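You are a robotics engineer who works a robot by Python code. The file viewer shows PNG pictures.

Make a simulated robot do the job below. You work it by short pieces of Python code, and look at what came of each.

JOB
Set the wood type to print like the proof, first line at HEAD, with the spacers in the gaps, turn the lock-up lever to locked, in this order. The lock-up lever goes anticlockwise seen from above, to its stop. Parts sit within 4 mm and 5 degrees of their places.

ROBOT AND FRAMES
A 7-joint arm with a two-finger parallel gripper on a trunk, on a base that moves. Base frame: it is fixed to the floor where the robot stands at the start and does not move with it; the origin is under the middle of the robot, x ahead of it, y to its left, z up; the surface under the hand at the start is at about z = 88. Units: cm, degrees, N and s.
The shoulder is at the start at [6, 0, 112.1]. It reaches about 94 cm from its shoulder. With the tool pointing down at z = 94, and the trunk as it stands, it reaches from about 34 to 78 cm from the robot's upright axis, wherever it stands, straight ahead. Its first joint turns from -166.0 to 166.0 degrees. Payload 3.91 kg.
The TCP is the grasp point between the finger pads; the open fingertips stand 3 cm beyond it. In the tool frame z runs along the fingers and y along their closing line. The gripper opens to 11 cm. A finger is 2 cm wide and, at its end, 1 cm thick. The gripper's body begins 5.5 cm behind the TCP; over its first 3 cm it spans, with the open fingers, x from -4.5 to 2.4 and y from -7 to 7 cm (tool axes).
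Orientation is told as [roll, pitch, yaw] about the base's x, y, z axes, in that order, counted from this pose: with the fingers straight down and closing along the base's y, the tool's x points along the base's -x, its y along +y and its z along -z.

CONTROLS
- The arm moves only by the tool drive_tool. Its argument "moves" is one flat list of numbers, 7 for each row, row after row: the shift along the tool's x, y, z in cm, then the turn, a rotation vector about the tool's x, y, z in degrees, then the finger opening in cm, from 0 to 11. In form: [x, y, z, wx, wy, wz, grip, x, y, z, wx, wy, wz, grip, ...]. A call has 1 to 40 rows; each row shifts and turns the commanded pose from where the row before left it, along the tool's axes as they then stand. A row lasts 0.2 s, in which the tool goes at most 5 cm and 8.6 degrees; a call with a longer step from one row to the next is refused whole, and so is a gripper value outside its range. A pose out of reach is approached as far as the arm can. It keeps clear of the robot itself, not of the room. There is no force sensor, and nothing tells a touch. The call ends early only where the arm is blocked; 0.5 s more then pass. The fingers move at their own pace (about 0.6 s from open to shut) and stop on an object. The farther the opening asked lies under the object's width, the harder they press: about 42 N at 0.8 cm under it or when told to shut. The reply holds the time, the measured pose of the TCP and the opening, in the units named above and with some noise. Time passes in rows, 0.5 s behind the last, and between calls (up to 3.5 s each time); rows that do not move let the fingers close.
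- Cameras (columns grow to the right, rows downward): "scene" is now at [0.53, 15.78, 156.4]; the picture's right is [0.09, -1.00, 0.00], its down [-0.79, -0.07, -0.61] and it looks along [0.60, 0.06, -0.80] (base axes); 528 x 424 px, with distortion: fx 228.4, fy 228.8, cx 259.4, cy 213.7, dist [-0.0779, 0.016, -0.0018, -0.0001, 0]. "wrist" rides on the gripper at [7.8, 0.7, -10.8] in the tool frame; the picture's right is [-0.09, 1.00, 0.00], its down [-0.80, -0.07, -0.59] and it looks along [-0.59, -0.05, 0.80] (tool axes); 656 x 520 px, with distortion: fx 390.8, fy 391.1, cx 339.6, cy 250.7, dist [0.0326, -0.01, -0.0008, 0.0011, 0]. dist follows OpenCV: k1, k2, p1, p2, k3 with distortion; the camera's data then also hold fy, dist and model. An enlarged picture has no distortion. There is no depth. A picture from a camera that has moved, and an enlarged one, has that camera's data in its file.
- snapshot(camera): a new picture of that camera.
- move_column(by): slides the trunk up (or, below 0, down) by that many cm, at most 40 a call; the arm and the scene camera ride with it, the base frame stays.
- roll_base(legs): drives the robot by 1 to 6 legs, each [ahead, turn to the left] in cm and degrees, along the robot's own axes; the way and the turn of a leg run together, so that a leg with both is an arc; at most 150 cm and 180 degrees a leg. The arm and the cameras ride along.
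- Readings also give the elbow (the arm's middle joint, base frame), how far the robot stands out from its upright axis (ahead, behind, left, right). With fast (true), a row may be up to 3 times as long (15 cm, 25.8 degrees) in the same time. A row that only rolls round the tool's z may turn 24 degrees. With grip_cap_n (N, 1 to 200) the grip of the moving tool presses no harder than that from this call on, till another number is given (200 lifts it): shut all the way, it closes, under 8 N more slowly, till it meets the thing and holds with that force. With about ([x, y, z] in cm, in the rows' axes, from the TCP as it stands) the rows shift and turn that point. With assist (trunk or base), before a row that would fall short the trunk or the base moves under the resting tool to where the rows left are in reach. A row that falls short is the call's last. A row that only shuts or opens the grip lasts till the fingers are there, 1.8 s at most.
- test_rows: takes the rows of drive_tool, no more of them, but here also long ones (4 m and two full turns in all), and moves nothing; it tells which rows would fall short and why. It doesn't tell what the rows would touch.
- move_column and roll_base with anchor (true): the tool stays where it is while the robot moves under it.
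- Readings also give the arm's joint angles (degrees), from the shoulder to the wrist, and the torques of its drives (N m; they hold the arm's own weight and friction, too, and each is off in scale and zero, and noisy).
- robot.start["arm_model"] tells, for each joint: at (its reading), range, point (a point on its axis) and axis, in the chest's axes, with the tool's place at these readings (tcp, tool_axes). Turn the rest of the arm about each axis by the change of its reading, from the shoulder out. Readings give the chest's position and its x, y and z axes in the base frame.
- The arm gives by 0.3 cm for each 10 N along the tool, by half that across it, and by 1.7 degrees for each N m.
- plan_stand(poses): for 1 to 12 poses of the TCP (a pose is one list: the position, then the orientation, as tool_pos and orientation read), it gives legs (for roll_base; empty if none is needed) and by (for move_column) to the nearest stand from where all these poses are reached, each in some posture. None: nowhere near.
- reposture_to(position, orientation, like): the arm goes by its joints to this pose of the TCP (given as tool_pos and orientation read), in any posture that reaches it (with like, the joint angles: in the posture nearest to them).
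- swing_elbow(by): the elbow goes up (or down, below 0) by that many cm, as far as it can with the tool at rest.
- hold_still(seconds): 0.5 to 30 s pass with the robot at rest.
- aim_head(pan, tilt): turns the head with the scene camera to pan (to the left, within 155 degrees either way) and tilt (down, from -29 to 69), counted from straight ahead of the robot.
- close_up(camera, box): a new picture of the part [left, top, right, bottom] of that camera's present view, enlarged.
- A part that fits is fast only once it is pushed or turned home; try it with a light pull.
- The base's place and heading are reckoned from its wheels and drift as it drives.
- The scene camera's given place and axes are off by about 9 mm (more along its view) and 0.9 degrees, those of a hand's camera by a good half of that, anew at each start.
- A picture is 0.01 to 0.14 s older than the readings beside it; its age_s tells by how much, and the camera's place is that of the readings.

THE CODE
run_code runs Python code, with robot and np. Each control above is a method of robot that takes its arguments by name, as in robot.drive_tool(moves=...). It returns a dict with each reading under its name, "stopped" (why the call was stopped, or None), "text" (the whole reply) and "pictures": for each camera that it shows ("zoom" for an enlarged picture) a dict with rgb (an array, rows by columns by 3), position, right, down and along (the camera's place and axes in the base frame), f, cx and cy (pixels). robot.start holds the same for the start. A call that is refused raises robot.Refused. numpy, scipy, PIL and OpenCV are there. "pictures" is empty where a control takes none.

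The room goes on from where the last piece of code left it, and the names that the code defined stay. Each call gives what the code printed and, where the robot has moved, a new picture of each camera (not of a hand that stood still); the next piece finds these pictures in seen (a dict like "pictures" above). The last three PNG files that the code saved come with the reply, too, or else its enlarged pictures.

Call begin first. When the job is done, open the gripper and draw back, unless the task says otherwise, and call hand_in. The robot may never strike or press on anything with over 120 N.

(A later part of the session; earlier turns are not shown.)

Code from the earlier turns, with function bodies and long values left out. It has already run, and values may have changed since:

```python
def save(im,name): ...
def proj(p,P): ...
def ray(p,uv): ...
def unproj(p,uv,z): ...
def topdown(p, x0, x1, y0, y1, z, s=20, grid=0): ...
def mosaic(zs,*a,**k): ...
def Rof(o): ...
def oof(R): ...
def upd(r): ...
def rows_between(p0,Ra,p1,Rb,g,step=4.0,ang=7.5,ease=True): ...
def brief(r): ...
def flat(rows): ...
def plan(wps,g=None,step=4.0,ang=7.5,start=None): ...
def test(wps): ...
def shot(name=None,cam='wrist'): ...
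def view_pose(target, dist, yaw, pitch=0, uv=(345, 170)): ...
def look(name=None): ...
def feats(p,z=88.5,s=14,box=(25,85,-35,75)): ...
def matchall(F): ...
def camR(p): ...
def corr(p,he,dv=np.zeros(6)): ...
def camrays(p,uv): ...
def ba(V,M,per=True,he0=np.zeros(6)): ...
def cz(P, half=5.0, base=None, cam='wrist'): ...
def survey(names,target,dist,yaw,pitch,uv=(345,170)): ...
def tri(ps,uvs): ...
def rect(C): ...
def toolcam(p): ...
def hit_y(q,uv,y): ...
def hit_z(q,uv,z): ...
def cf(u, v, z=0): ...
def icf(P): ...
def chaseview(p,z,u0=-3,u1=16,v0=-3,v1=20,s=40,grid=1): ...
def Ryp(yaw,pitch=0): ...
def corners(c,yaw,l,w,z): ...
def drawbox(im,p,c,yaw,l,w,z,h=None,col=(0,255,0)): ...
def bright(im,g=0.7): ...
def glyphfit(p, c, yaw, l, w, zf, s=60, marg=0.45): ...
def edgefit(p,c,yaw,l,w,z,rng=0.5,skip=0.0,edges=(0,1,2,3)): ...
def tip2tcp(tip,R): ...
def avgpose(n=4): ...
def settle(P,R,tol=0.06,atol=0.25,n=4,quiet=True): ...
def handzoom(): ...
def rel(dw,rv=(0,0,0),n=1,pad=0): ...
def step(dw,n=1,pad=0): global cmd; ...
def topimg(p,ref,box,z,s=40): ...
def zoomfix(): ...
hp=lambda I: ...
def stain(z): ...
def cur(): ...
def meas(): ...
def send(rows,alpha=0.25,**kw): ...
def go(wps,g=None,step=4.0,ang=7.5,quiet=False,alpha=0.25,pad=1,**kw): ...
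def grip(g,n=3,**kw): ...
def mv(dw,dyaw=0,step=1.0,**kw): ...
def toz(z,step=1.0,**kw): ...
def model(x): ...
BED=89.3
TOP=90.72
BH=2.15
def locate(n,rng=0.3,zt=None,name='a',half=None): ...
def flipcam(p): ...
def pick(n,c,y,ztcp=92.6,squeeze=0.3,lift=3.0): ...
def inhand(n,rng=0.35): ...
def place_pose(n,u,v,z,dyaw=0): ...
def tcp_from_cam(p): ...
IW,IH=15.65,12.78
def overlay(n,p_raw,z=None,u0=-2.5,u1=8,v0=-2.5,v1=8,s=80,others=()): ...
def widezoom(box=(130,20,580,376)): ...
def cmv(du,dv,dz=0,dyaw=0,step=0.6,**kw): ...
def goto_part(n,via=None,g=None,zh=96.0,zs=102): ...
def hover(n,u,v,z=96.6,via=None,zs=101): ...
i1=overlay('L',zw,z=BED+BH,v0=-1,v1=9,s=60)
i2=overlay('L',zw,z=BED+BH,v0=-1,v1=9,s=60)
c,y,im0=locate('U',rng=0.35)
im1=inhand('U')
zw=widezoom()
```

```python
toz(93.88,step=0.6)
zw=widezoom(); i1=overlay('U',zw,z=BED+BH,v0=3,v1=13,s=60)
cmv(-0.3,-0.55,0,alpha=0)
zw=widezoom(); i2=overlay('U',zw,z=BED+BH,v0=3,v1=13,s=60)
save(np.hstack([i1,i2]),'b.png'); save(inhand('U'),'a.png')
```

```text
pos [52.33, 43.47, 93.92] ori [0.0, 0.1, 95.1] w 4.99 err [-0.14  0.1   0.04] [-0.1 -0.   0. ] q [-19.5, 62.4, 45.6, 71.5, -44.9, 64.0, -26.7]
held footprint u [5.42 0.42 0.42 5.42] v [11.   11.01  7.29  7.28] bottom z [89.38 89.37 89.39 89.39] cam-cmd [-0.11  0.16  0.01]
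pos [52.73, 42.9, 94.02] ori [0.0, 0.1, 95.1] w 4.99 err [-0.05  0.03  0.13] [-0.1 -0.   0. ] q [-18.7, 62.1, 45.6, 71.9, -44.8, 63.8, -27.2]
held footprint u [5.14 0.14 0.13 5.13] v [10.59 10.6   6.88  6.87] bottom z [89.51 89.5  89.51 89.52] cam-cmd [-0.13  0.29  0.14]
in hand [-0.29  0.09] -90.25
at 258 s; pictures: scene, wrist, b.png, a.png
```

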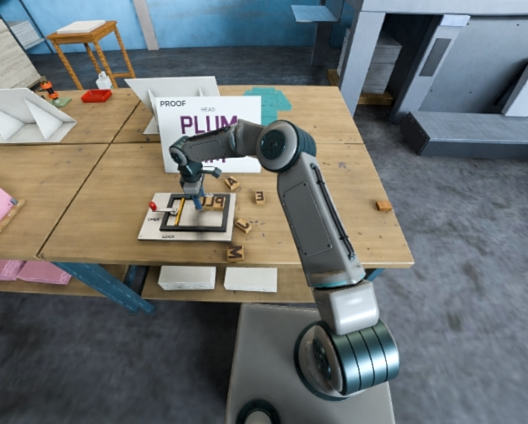

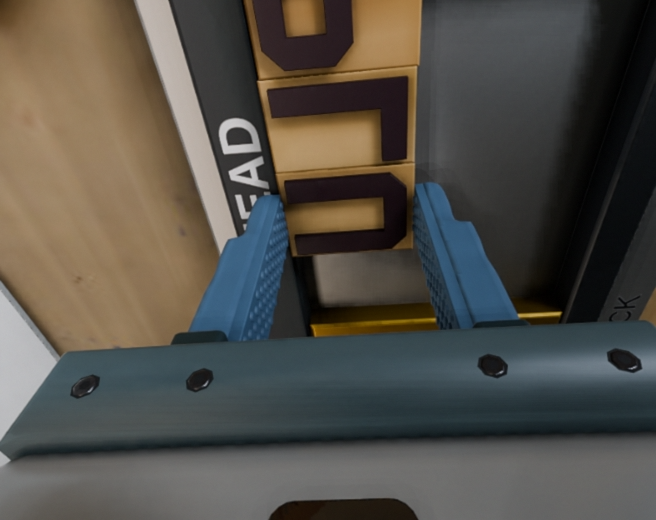

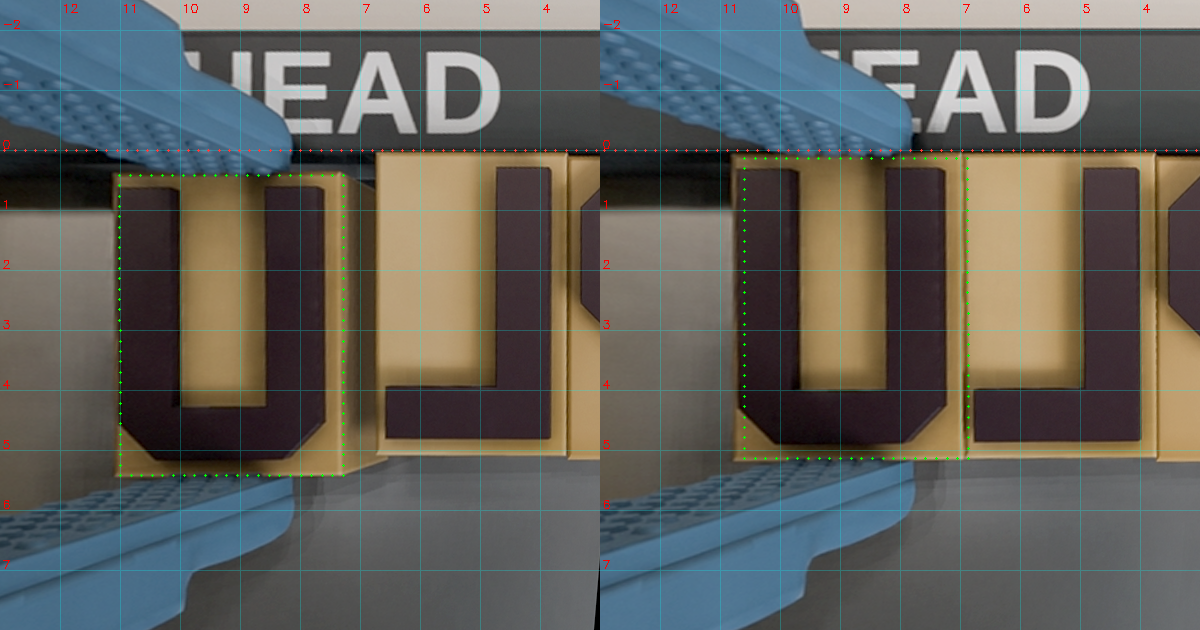

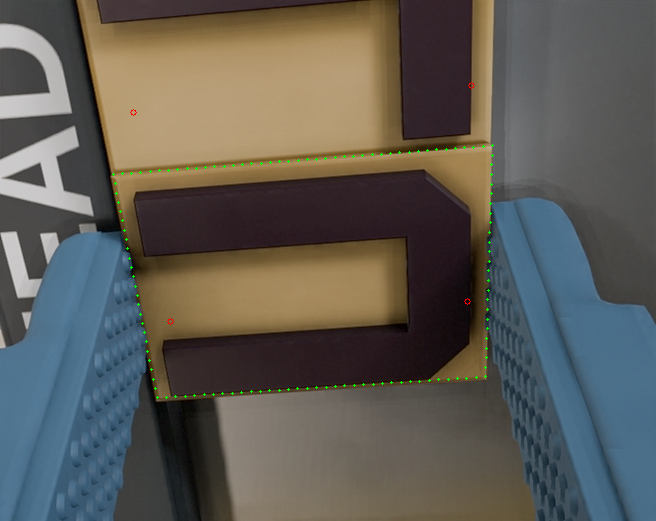

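```python
cmv(-0.08,-0.08,-0.02,alpha=0)
print(grip(5.1),grip(5.8))
toz(99.5,step=1.0)
cmv(0,2.5,0,step=2)
zw=widezoom(); save(np.hstack([overlay(None,zw,z=BED+BH,v0=6,v1=17,s=60),overlay(None,zw,z=TOP,v0=6,v1=17,s=60)]),'b.png')
goto_part('M1',zs=101); c,y,im0=locate('M1',rng=0.35)
```

```text
pos [52.78, 42.9, 94.01] ori [0.1, 0.0, 95.2] w 4.99 err [-0.09  0.1   0.14] [0.  0.1 0.1] q [-18.7, 62.2, 45.6, 71.7, -44.7, 63.8, -27.3]
5.11 5.81
pos [52.92, 42.86, 99.55] ori [-0.2, 0.1, 95.0] w 5.81 err [0.05 0.06 0.05] [-0.  -0.2 -0.1] q [-18.2, 57.7, 47.0, 70.7, -42.0, 68.3, -28.7]
pos [52.59, 45.29, 99.53] ori [-0.2, 0.1, 95.0] w 5.81 err [-0.08 -0.01  0.02] [-0.  -0.2 -0.1] q [-21.2, 60.1, 48.1, 65.9, -43.3, 71.0, -27.8]
pos [34.14, 26.83, 95.87] ori [0.2, -0.1, 10.1] w 6.29 err [ 0.13 -0.1  -0.13] [ 0.2 -0.1  0.2] q [-16.6, 27.0, 31.6, 127.8, -27.0, 31.4, 58.8]
M1 was [34.01 26.93] -80.1 now [33.72 26.77] -80.1
at 270 s; pictures: scene, wrist, b.png, a.png
```

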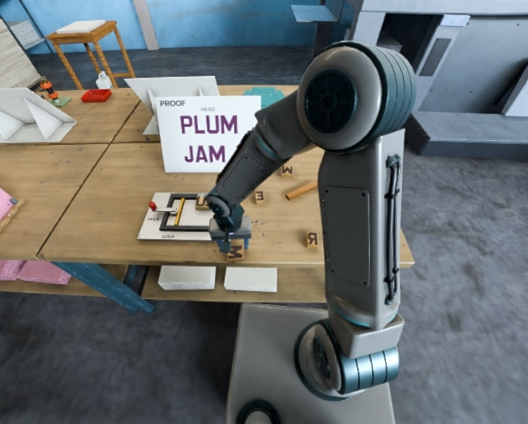

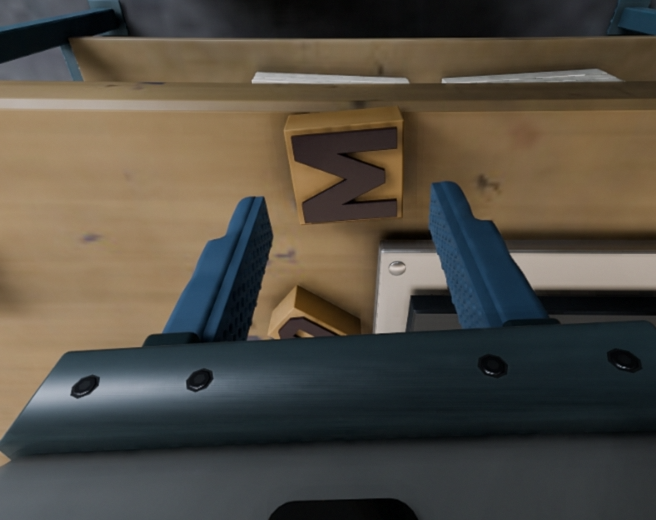

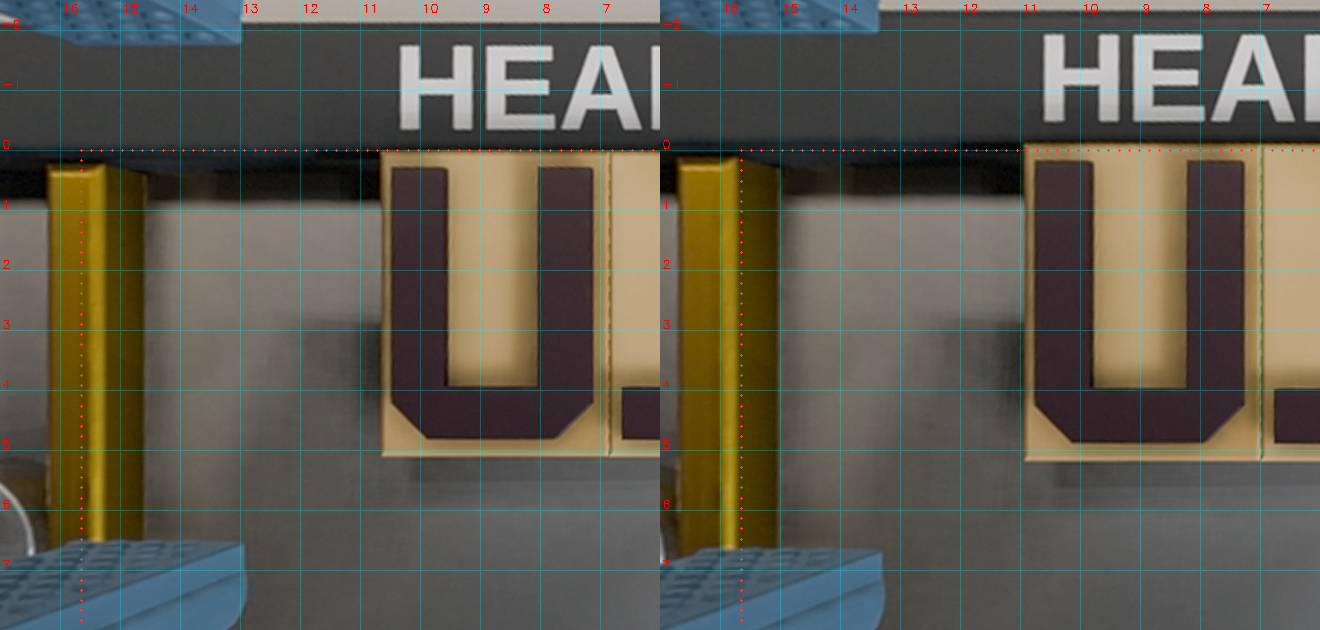

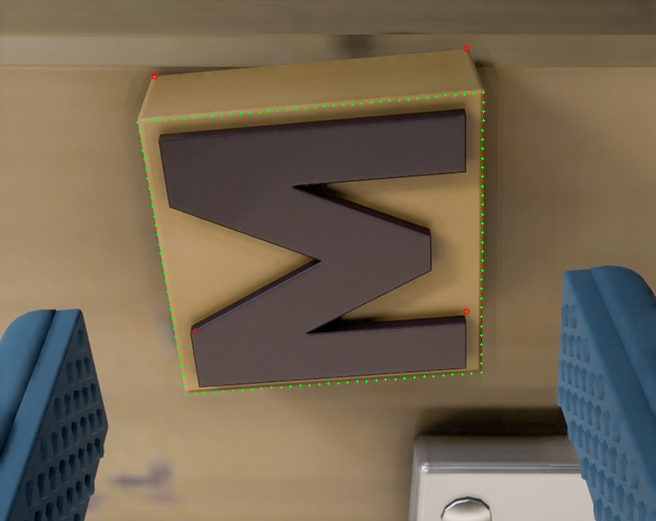

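```python
pick('M1',c,y); im1=inhand('M1'); save(im1,'a.png')
hover('M1',0.25+2.5,10.45+0.25+4.7/2,z=96.5)
zw=widezoom(); save(overlay('M1',zw,z=BED+BH,v0=6,v1=18,s=70),'b.png')
```

```text
pos [33.84, 26.83, 92.69] ori [0.2, -0.1, 10.1] w 6.29 err [0.12 0.06 0.09] [ 0.2 -0.1  0.2] q [-20.7, 30.7, 27.1, 128.7, -31.0, 26.6, 62.7]
grip 5.5 5.12 5.0
held 5.0
in hand [0.08 0.07] -90.0
pos [52.08, 47.28, 96.22] ori [0.0, 0.3, 94.5] w 5.0 err [-0.11  0.19 -0.28] [-0.3 -0.  -0.3] q [-24.4, 63.6, 46.0, 63.0, -43.6, 69.5, -26.8]
held footprint u [5.3  0.3  0.33 5.33] v [15.64 15.61 10.91 10.94] bottom z [91.71 91.7  91.72 91.73] cam-cmd [-0.06  0.19 -0.19]
at 282 s; pictures: scene, wrist, a.png, b.png
```

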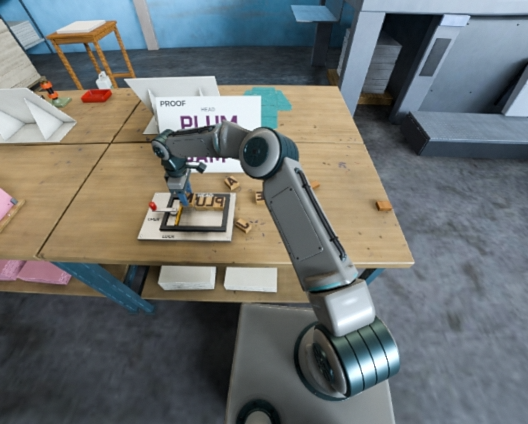

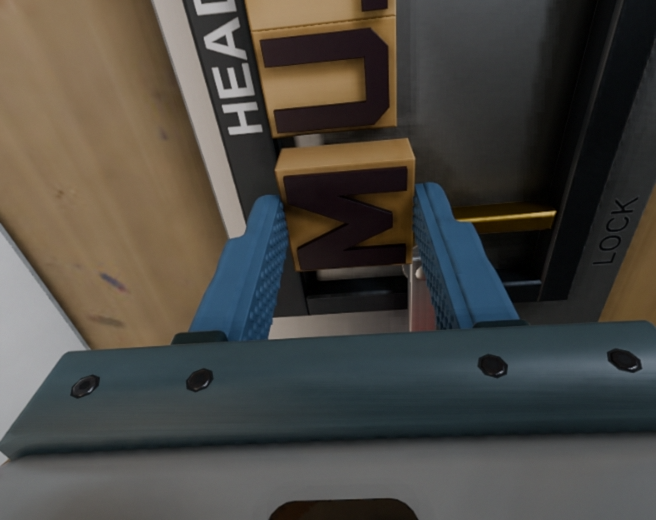

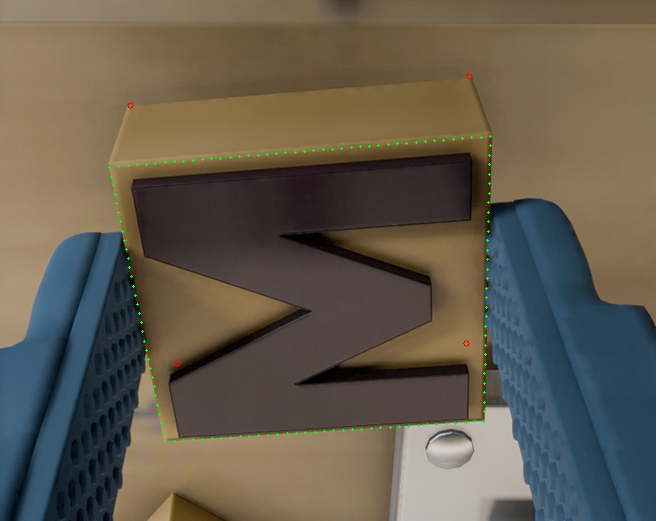

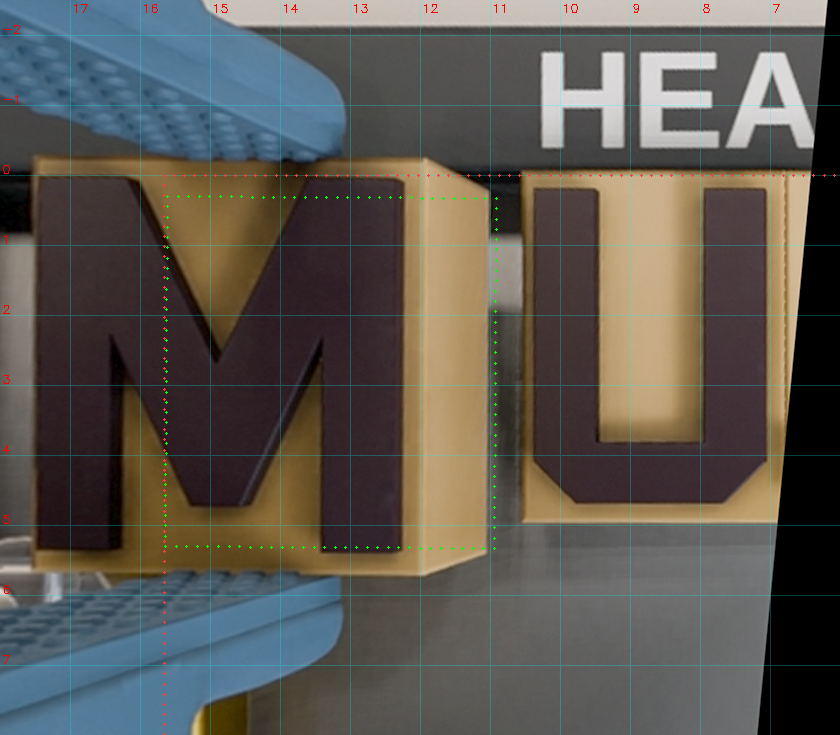

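```python
toz(95.7,step=0.5); cmv(-0.1,-0.27,0,alpha=0)
zw=widezoom(); i2=overlay('M1',zw,z=BED+BH,v0=6,v1=18,s=70); save(i2,'b.png')
```

```text
pos [52.1, 47.22, 95.59] ori [0.1, 0.1, 94.4] w 5.0 err [-0.06  0.08 -0.11] [-0.   0.1 -0.3] q [-24.4, 64.1, 45.7, 63.1, -43.7, 68.9, -26.8]
pos [52.34, 46.86, 95.51] ori [0.1, 0.1, 94.5] w 5.0 err [ 0.07 -0.04 -0.16] [-0.   0.1 -0.1] q [-23.6, 64.6, 47.1, 63.3, -45.1, 69.3, -26.4]
held footprint u [5.16 0.16 0.18 5.18] v [15.32 15.29 10.59 10.62] bottom z [91.05 91.03 91.04 91.06] cam-cmd [ 0.02  0.11 -0.11]
at 284 s; pictures: scene, wrist, b.png
```

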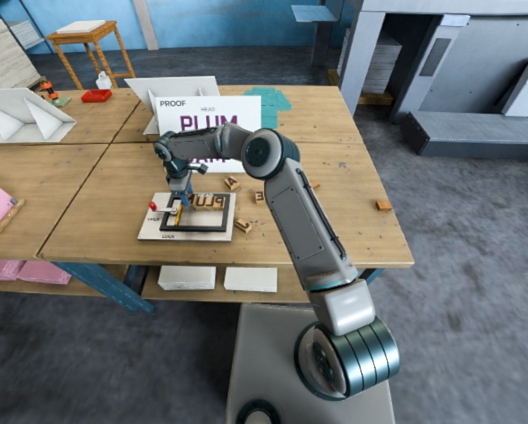

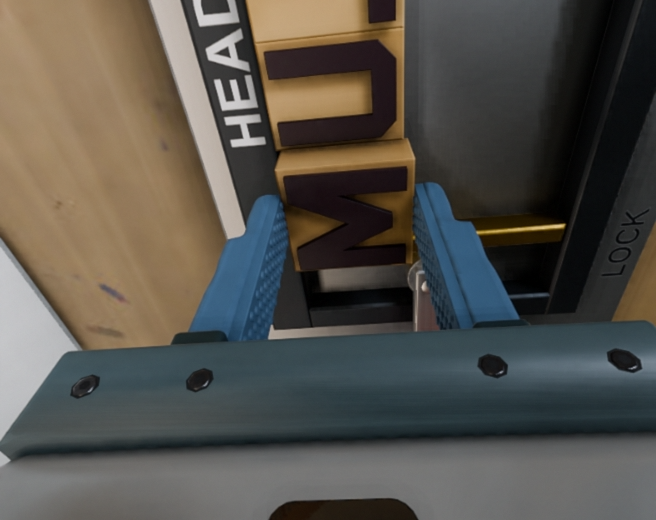

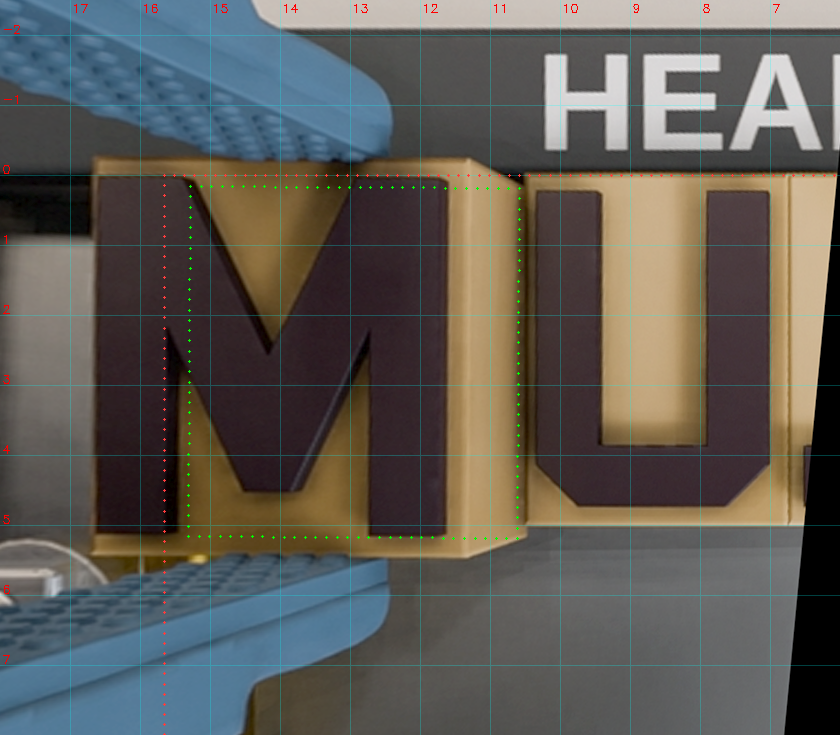

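```python
toz(94.8,step=0.4,alpha=0); i0=inhand('M1')
toz(93.92,step=0.4,alpha=0); i1=inhand('M1')
zw=widezoom(); i2=overlay('M1',zw,z=BED+BH,v0=6,v1=18,s=70); save(i2,'b.png'); save(np.hstack([i0,i1]),'a.png')
```

```text
pos [52.29, 46.92, 94.83] ori [0.0, 0.0, 94.6] w 5.0 err [0.02 0.02 0.03] [ 0.1 -0.  -0. ] q [-23.5, 65.0, 46.8, 63.8, -45.2, 68.3, -26.3]
in hand [0.09 0.09] -89.75
pos [52.44, 46.97, 93.88] ori [0.1, 0.2, 94.5] w 5.0 err [ 0.17  0.07 -0.04] [-0.1  0.1 -0.1] q [-24.0, 65.8, 46.3, 63.3, -45.5, 67.8, -26.2]
in hand [0.02 0.09] -89.75
held footprint u [5.09 0.09 0.1  5.1 ] v [15.22 15.21 10.51 10.52] bottom z [89.34 89.33 89.34 89.36] cam-cmd [ 0.12  0.1  -0.06]
at 287 s; pictures: scene, wrist, b.png, a.png
```

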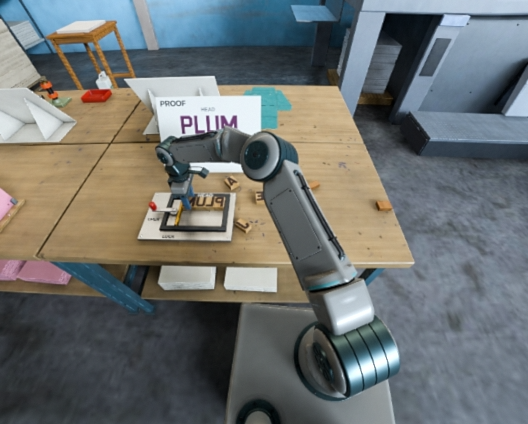

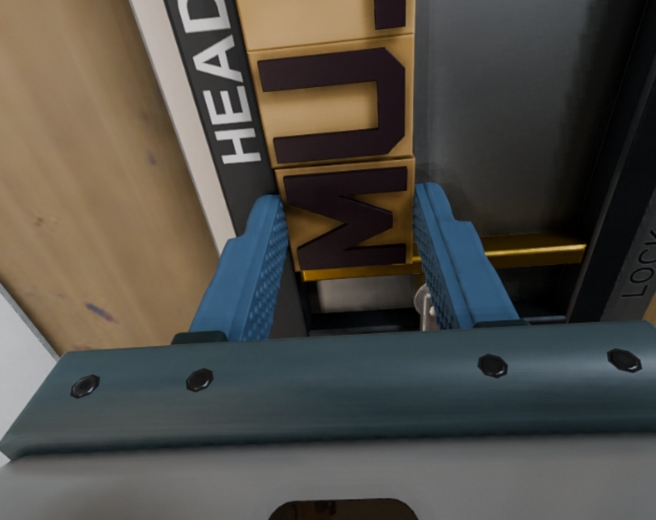

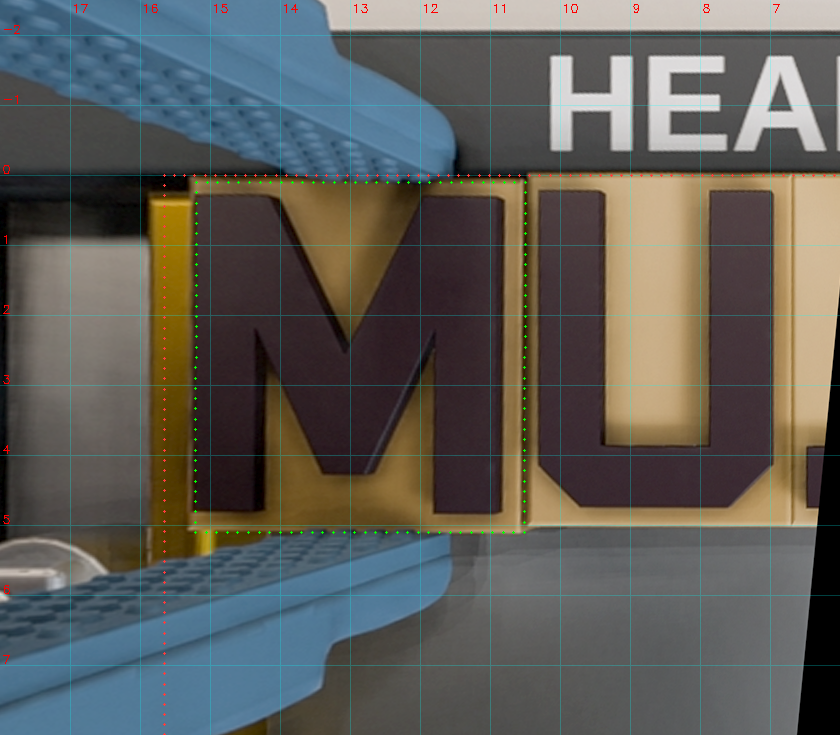

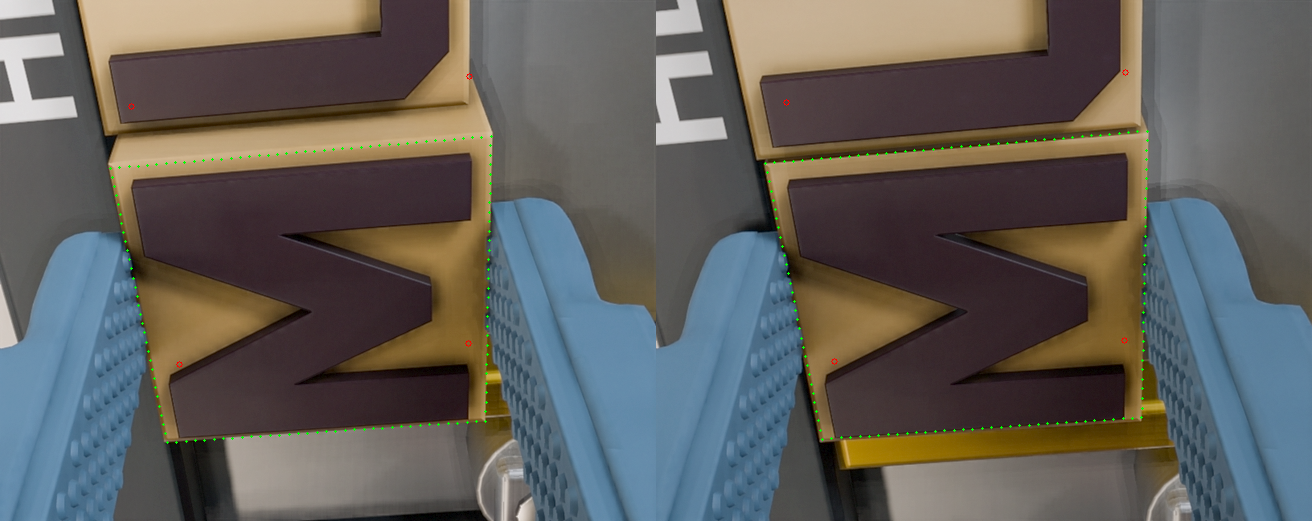

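```python
cmv(-0.1,-0.05,-0.03,alpha=0)
print(grip(5.1),grip(5.8))
toz(101,step=1.0)
cmv(2,-5,2,step=2)
zw=widezoom((60,0,620,444)); save(overlay(None,zw,z=BED+BH,u0=-3,u1=15,v0=-2,v1=18,s=45),'b.png')
goto_part('J',zs=101); c,y,im0=locate('J',rng=0.4)
```

```text
pos [52.43, 46.92, 93.85] ori [0.0, 0.0, 94.5] w 5.0 err [ 0.06  0.06 -0.04] [ 0.1 -0.  -0.1] q [-23.7, 65.8, 46.3, 63.6, -45.4, 67.5, -26.3]
5.12 5.82
pos [52.6, 46.92, 101.06] ori [0.1, -0.1, 94.7] w 5.82 err [0.23 0.06 0.06] [0.2 0.1 0.1] q [-23.8, 60.7, 47.8, 61.1, -42.1, 73.9, -28.6]
pos [51.03, 41.65, 102.81] ori [0.0, -0.1, 94.7] w 5.82 err [ 0.18 -0.07 -0.21] [ 0.1 -0.   0. ] q [-15.2, 53.4, 50.5, 75.7, -41.3, 69.6, -26.7]
pos [44.78, 26.05, 96.02] ori [-0.2, -0.1, 147.5] w 6.36 err [-0.04  0.06  0.02] [ 0.2 -0.  -0.3] q [10.7, 49.4, 60.8, 112.5, -55.3, 53.6, -68.5]
J was [44.82 25.99] 57.8 now [45.   25.91] 58.05
at 298 s; pictures: scene, wrist, b.png, a.png
```

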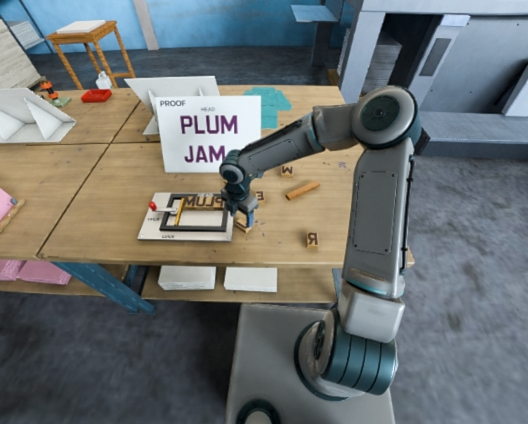

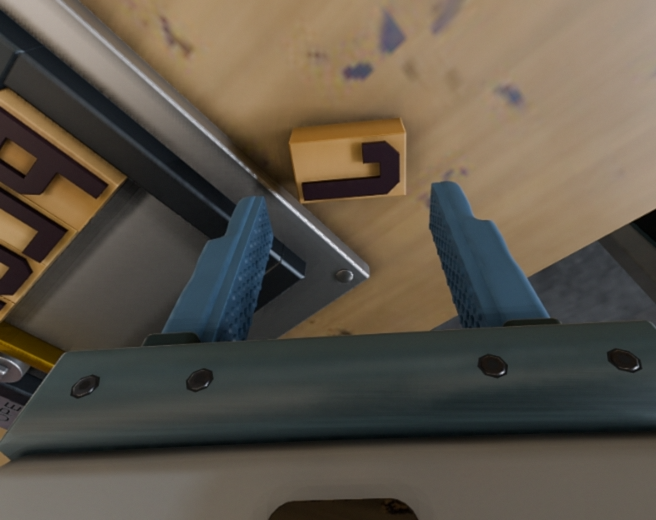

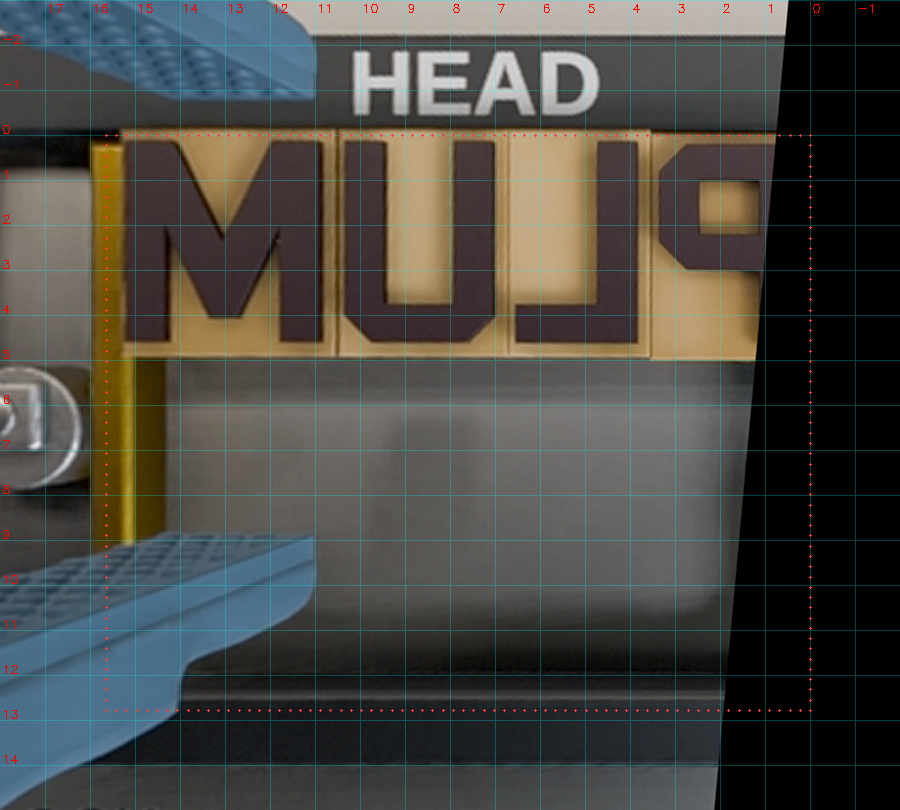

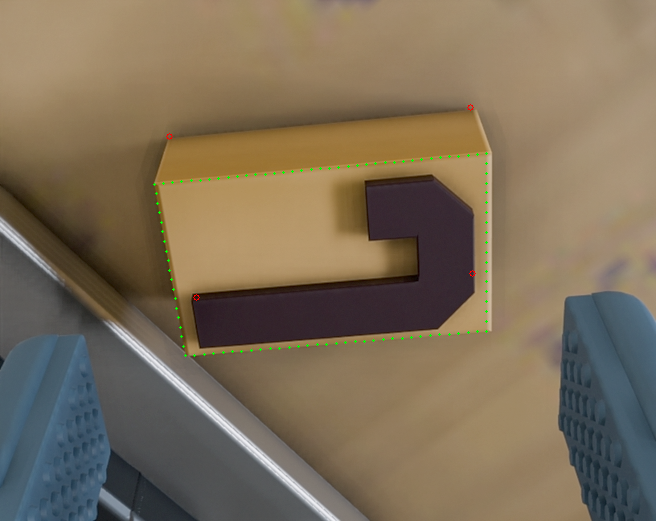

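```python
pick('J',c,y); im1=inhand('J'); save(im1,'a.png')
hover('J',IH-2.5-0.35,0.35+2.97/2,z=96.0)
zw=widezoom(); save(overlay('J',zw,z=TOP,u0=4,u1=15.5,v0=-2.5,v1=8,s=70),'b.png')
```

```text
pos [44.84, 25.84, 92.62] ori [-0.1, -0.1, 148.2] w 6.36 err [-0.16 -0.07  0.02] [0.1 0.  0.1] q [8.8, 52.1, 57.0, 112.9, -58.9, 50.4, -67.1]
grip 5.52 5.13 4.99
held 4.99
in hand [-0.24  0.06] -90.0
pos [45.94, 35.46, 95.93] ori [0.2, 0.2, 94.7] w 4.99 err [ 0.01 -0.17 -0.07] [-0.2  0.2 -0.1] q [-8.9, 49.2, 48.0, 97.8, -44.1, 54.0, -20.1]
held footprint u [12.43  7.43  7.43 12.43] v [3.46 3.46 0.49 0.49] bottom z [91.55 91.53 91.54 91.56] cam-cmd [0.01 0.19 0.08]
at 309 s; pictures: scene, wrist, a.png, b.png
```

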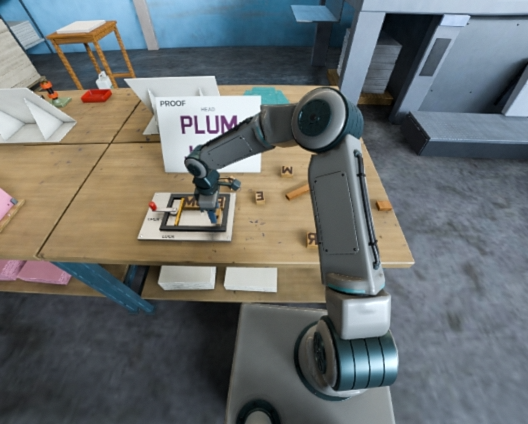

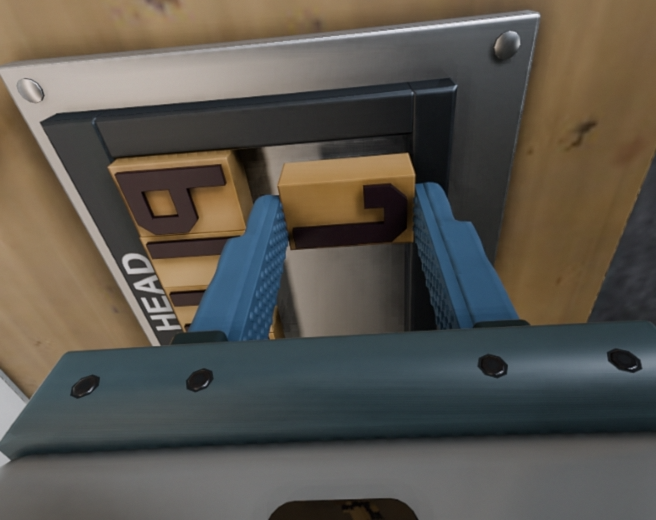

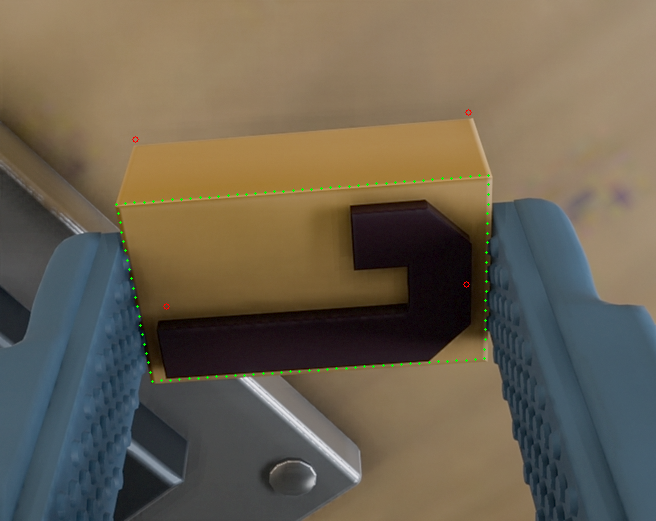

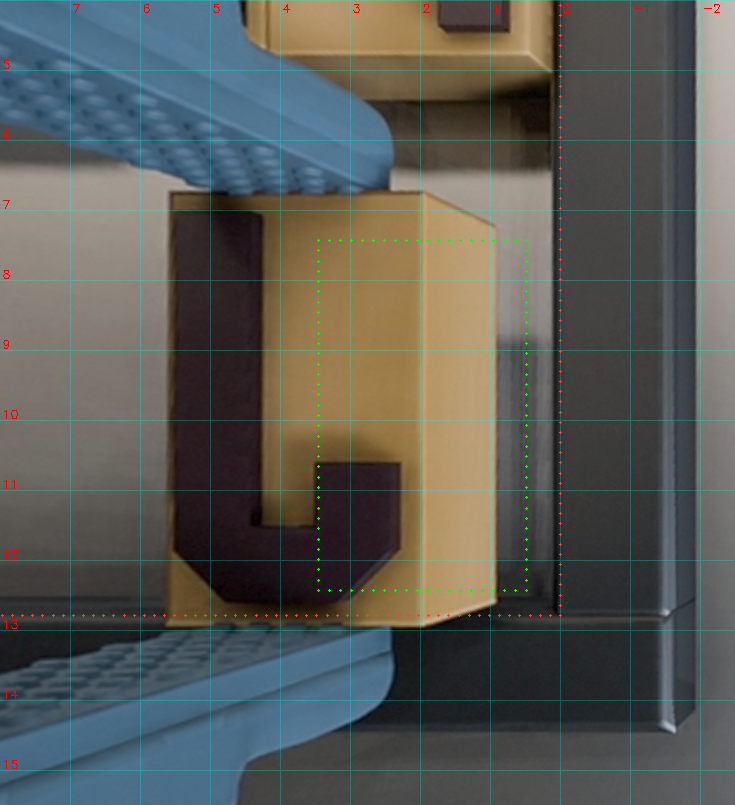

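```python
toz(93.9,step=0.6)
zw=widezoom(); i1=overlay('J',zw,z=TOP,u0=4,u1=15.5,v0=-2.5,v1=7,s=60)
cmv(0.3,-0.35,0,alpha=0)
zw=widezoom(); i2=overlay('J',zw,z=TOP,u0=4,u1=15.5,v0=-2.5,v1=7,s=60)
save(np.hstack([i1,i2]),'b.png'); save(inhand('J'),'a.png')
```

```text
pos [45.92, 35.51, 93.87] ori [0.2, 0.2, 94.7] w 4.99 err [-0.01 -0.08 -0.03] [-0.2  0.1 -0.1] q [-10.0, 51.0, 46.3, 98.0, -45.5, 52.0, -19.2]
held footprint u [12.51  7.51  7.51 12.51] v [3.4  3.4  0.43 0.43] bottom z [89.34 89.33 89.33 89.35] cam-cmd [-0.07  0.14 -0.04]
pos [45.75, 35.14, 94.03] ori [0.2, 0.2, 94.7] w 4.99 err [ 0.09 -0.06  0.14] [-0.1  0.1 -0.1] q [-9.5, 50.4, 46.4, 99.1, -45.5, 51.5, -19.1]
held footprint u [12.83  7.83  7.82 12.82] v [2.98 2.99 0.02 0.01] bottom z [89.57 89.55 89.56 89.58] cam-cmd [-0.08  0.08  0.19]
in hand [-0.17  0.08] -90.25
at 312 s; pictures: scene, wrist, b.png, a.png
```

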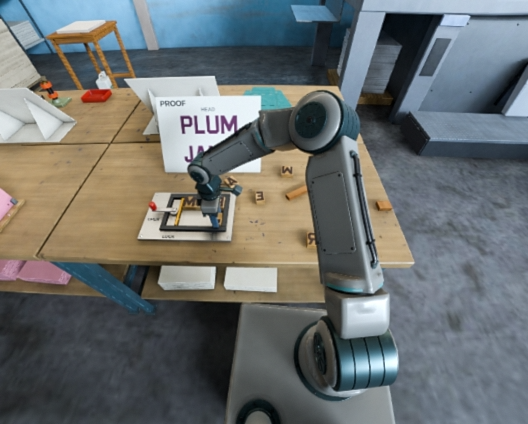

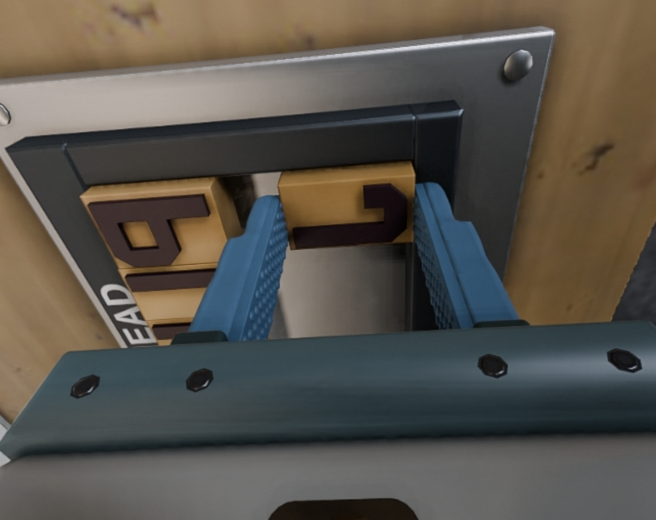

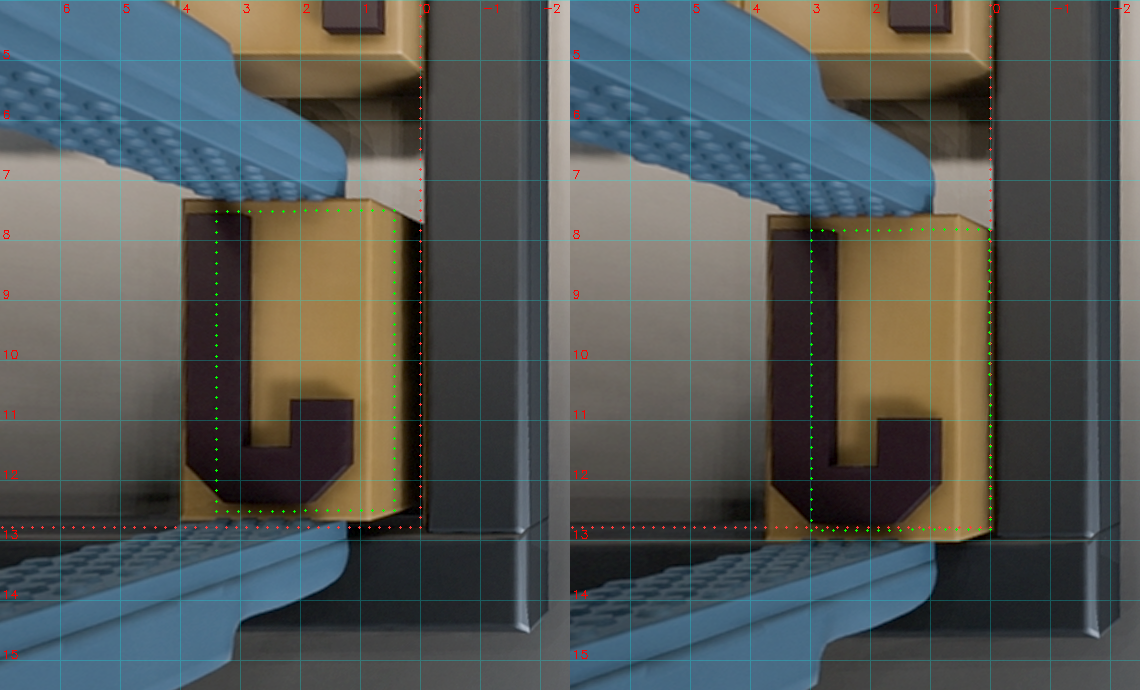

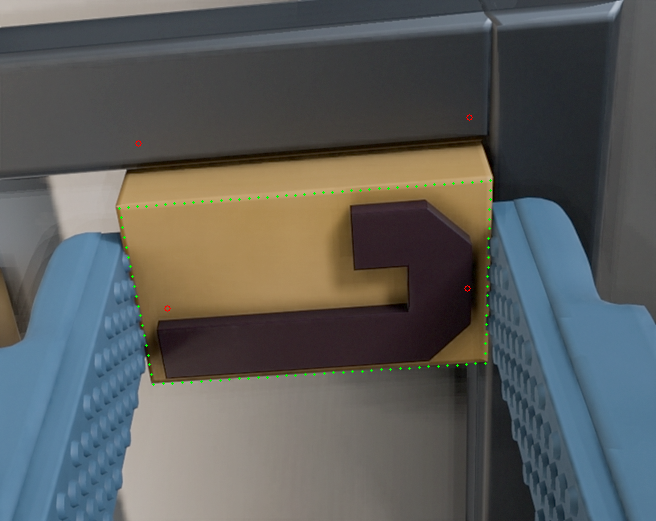

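```python
cmv(0.1,-0.08,-0.05,alpha=0)
print(grip(5.1),grip(5.7))
toz(100,step=1.0)
cmv(-3.8,0,0,step=2)
zw=widezoom(); save(overlay(None,zw,z=BED+BH,u0=-2,u1=15,v0=-2,v1=9,s=55),'b.png')
goto_part('A',zs=101); c,y,im0=locate('A',rng=0.4)
```

```text
pos [45.75, 35.16, 93.93] ori [-0.1, -0.1, 94.9] w 4.99 err [0.18 0.05 0.09] [ 0.2 -0.2  0.1] q [-9.5, 50.3, 46.3, 99.3, -45.7, 51.2, -18.9]
5.14 5.75
pos [45.42, 35.19, 100.05] ori [-0.2, 0.1, 94.9] w 5.75 err [-0.15  0.08  0.05] [ 0.  -0.3  0.1] q [-6.5, 45.4, 51.6, 98.4, -41.7, 57.4, -21.3]
pos [49.36, 35.22, 100.0] ori [-0.1, 0.1, 94.9] w 5.75 err [ 0.04 -0.23 -0.01] [ 0.  -0.1  0.1] q [-6.9, 48.7, 50.3, 91.1, -41.7, 60.5, -25.8]
pos [65.62, 33.92, 95.89] ori [0.1, -0.2, 134.0] w 6.32 err [-0.03  0.08 -0.11] [ 0.1  0.2 -0.1] q [-9.8, 70.1, 52.1, 52.7, -49.9, 75.4, -83.8]
A was [65.65 33.84] 44.1 now [65.84 33.83] 44.35
at 322 s; pictures: scene, wrist, b.png, a.png
```

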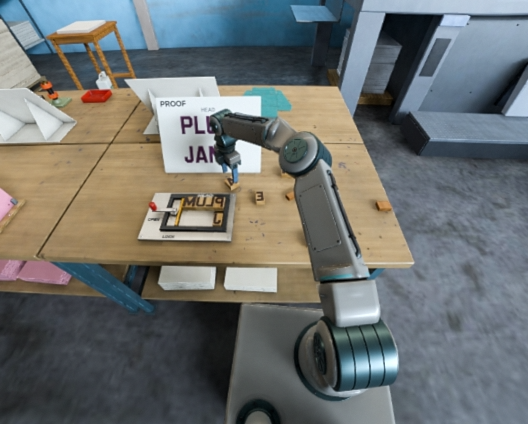

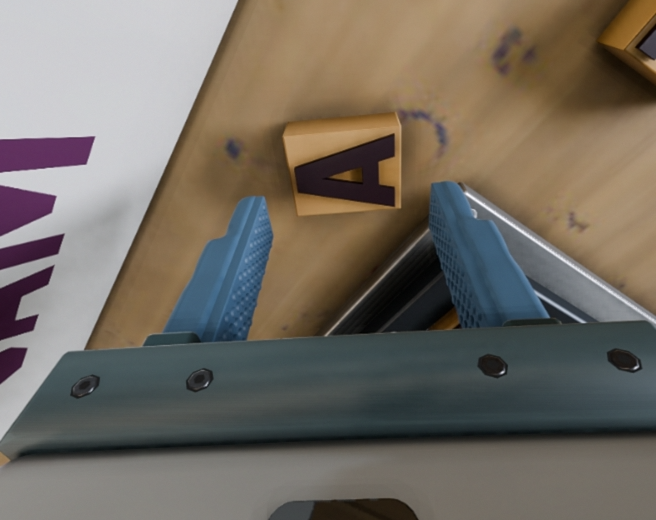

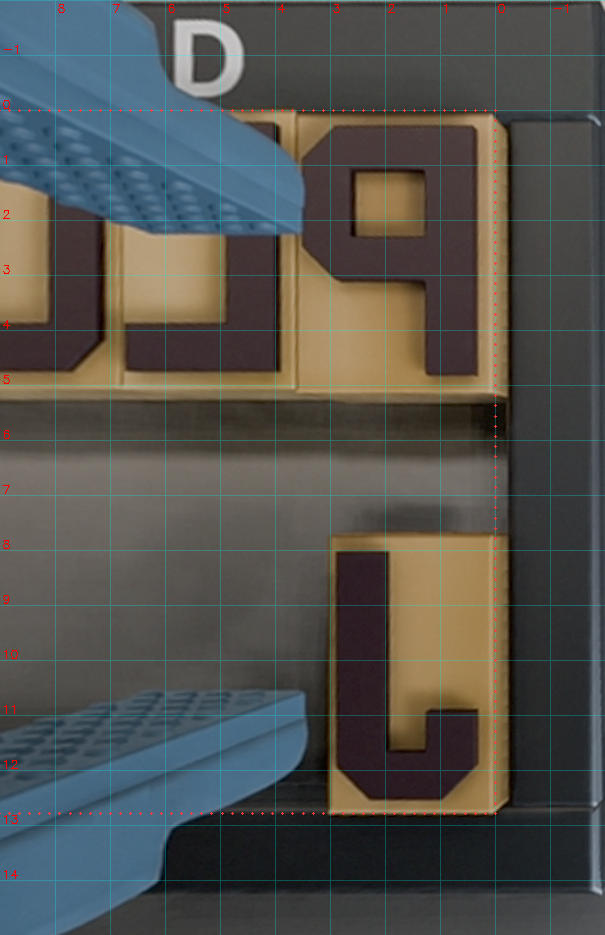

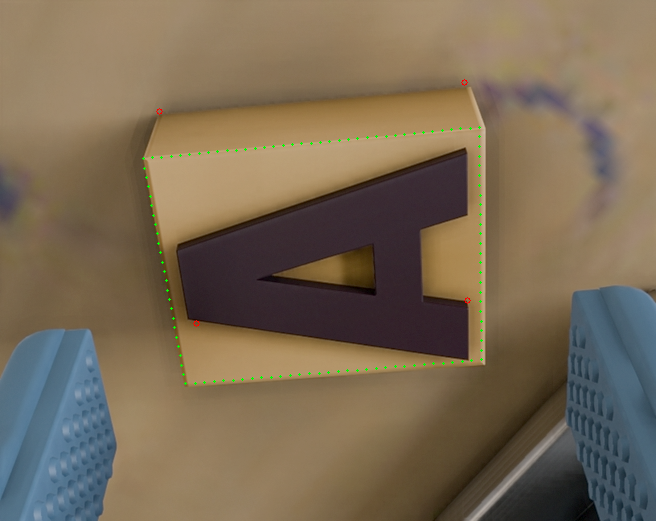

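```python
pick('A',c,y); im1=inhand('A'); save(im1,'a.png')
hover('A',IH-2.5-0.35,3.0+0.35+3.93/2,z=96.5)
zw=widezoom(); save(overlay('A',zw,z=BED+BH,u0=4,u1=15.5,v0=-1,v1=10,s=70),'b.png')
```

```text
pos [65.81, 33.99, 92.45] ori [0.2, -0.2, 134.5] w 6.32 err [-0.03  0.16 -0.15] [0.  0.3 0.2] q [-9.8, 73.4, 52.5, 52.5, -52.4, 73.4, -83.7]
grip 5.52 5.13 5.02
held 5.02
in hand [-0.32  0.1 ] -90.25
pos [45.54, 39.14, 96.43] ori [-0.1, -0.2, 95.0] w 5.02 err [-0.13 -0.04 -0.07] [ 0.2 -0.1 -0.1] q [-13.3, 51.2, 48.1, 92.8, -44.0, 56.4, -18.6]
held footprint u [12.48  7.48  7.51 12.51] v [7.5  7.47 3.54 3.57] bottom z [91.92 91.93 91.92 91.91] cam-cmd [-0.05  0.19 -0.04]
at 333 s; pictures: scene, wrist, a.png, b.png
```

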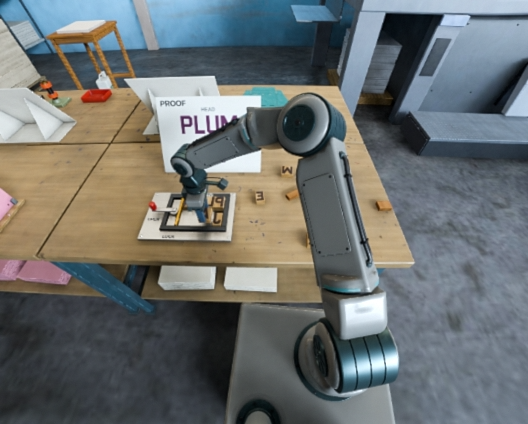

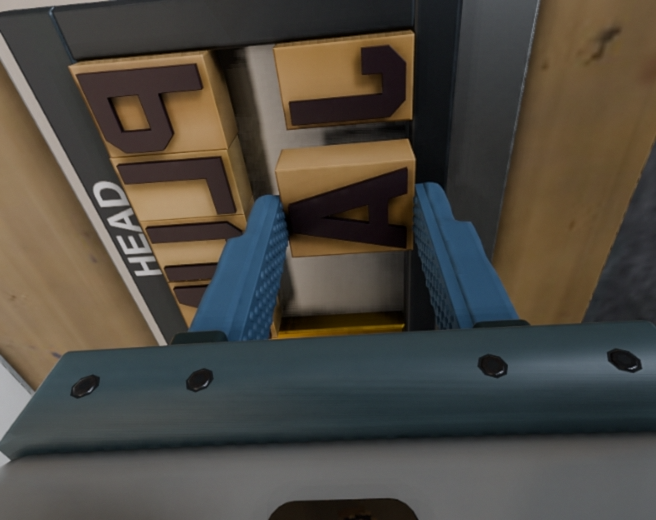

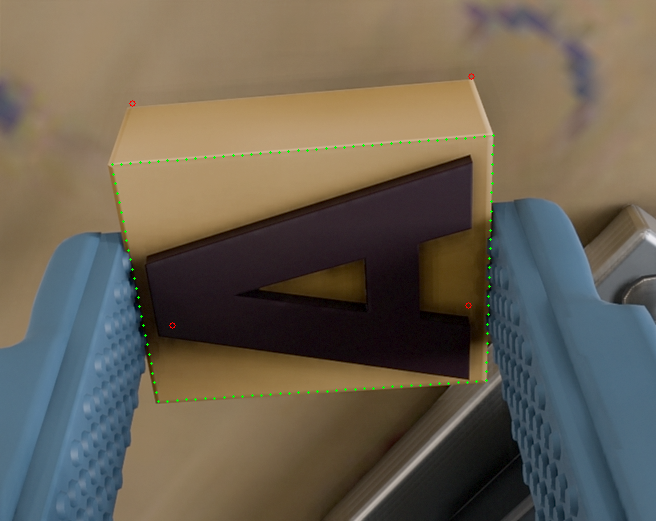

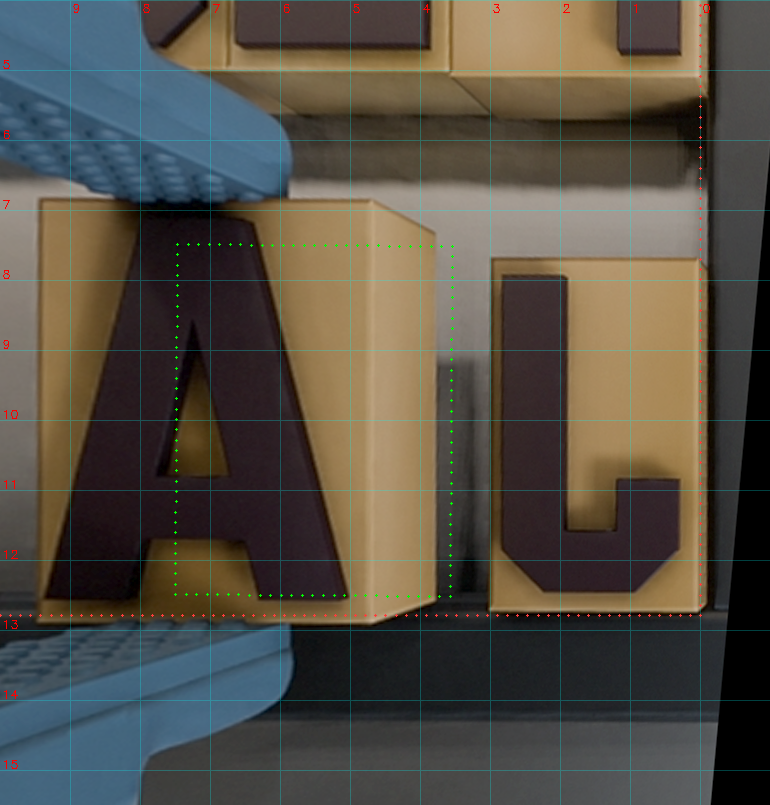

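```python
mv([0,0,0],dyaw=-0.2,quiet=True,alpha=0)
toz(93.88,step=0.6)
cmv(0.27,-0.55,0,alpha=0)
zw=widezoom(); i2=overlay('A',zw,z=BED+BH,u0=4,u1=15.5,v0=-1,v1=10,s=70)
save(i2,'b.png'); save(inhand('A',rng=0.45),'a.png')
```

```text
pos [45.73, 39.14, 93.85] ori [-0.1, -0.3, 94.8] w 5.02 err [ 0.09 -0.03 -0.03] [ 0.3 -0.1 -0. ] q [-14.2, 53.3, 46.3, 93.1, -45.6, 53.9, -17.8]
pos [45.45, 38.52, 93.84] ori [0.0, -0.4, 94.9] w 5.02 err [ 0.01 -0.07 -0.03] [0.3 0.1 0.1] q [-13.6, 52.6, 46.3, 94.6, -45.6, 53.0, -17.5]
held footprint u [12.85  7.85  7.85 12.85] v [6.84 6.83 2.9  2.91] bottom z [89.36 89.37 89.35 89.35] cam-cmd [-0.15  0.09  0.01]
in hand [-0.32  0.09] -90.25
at 336 s; pictures: scene, wrist, b.png, a.png
```

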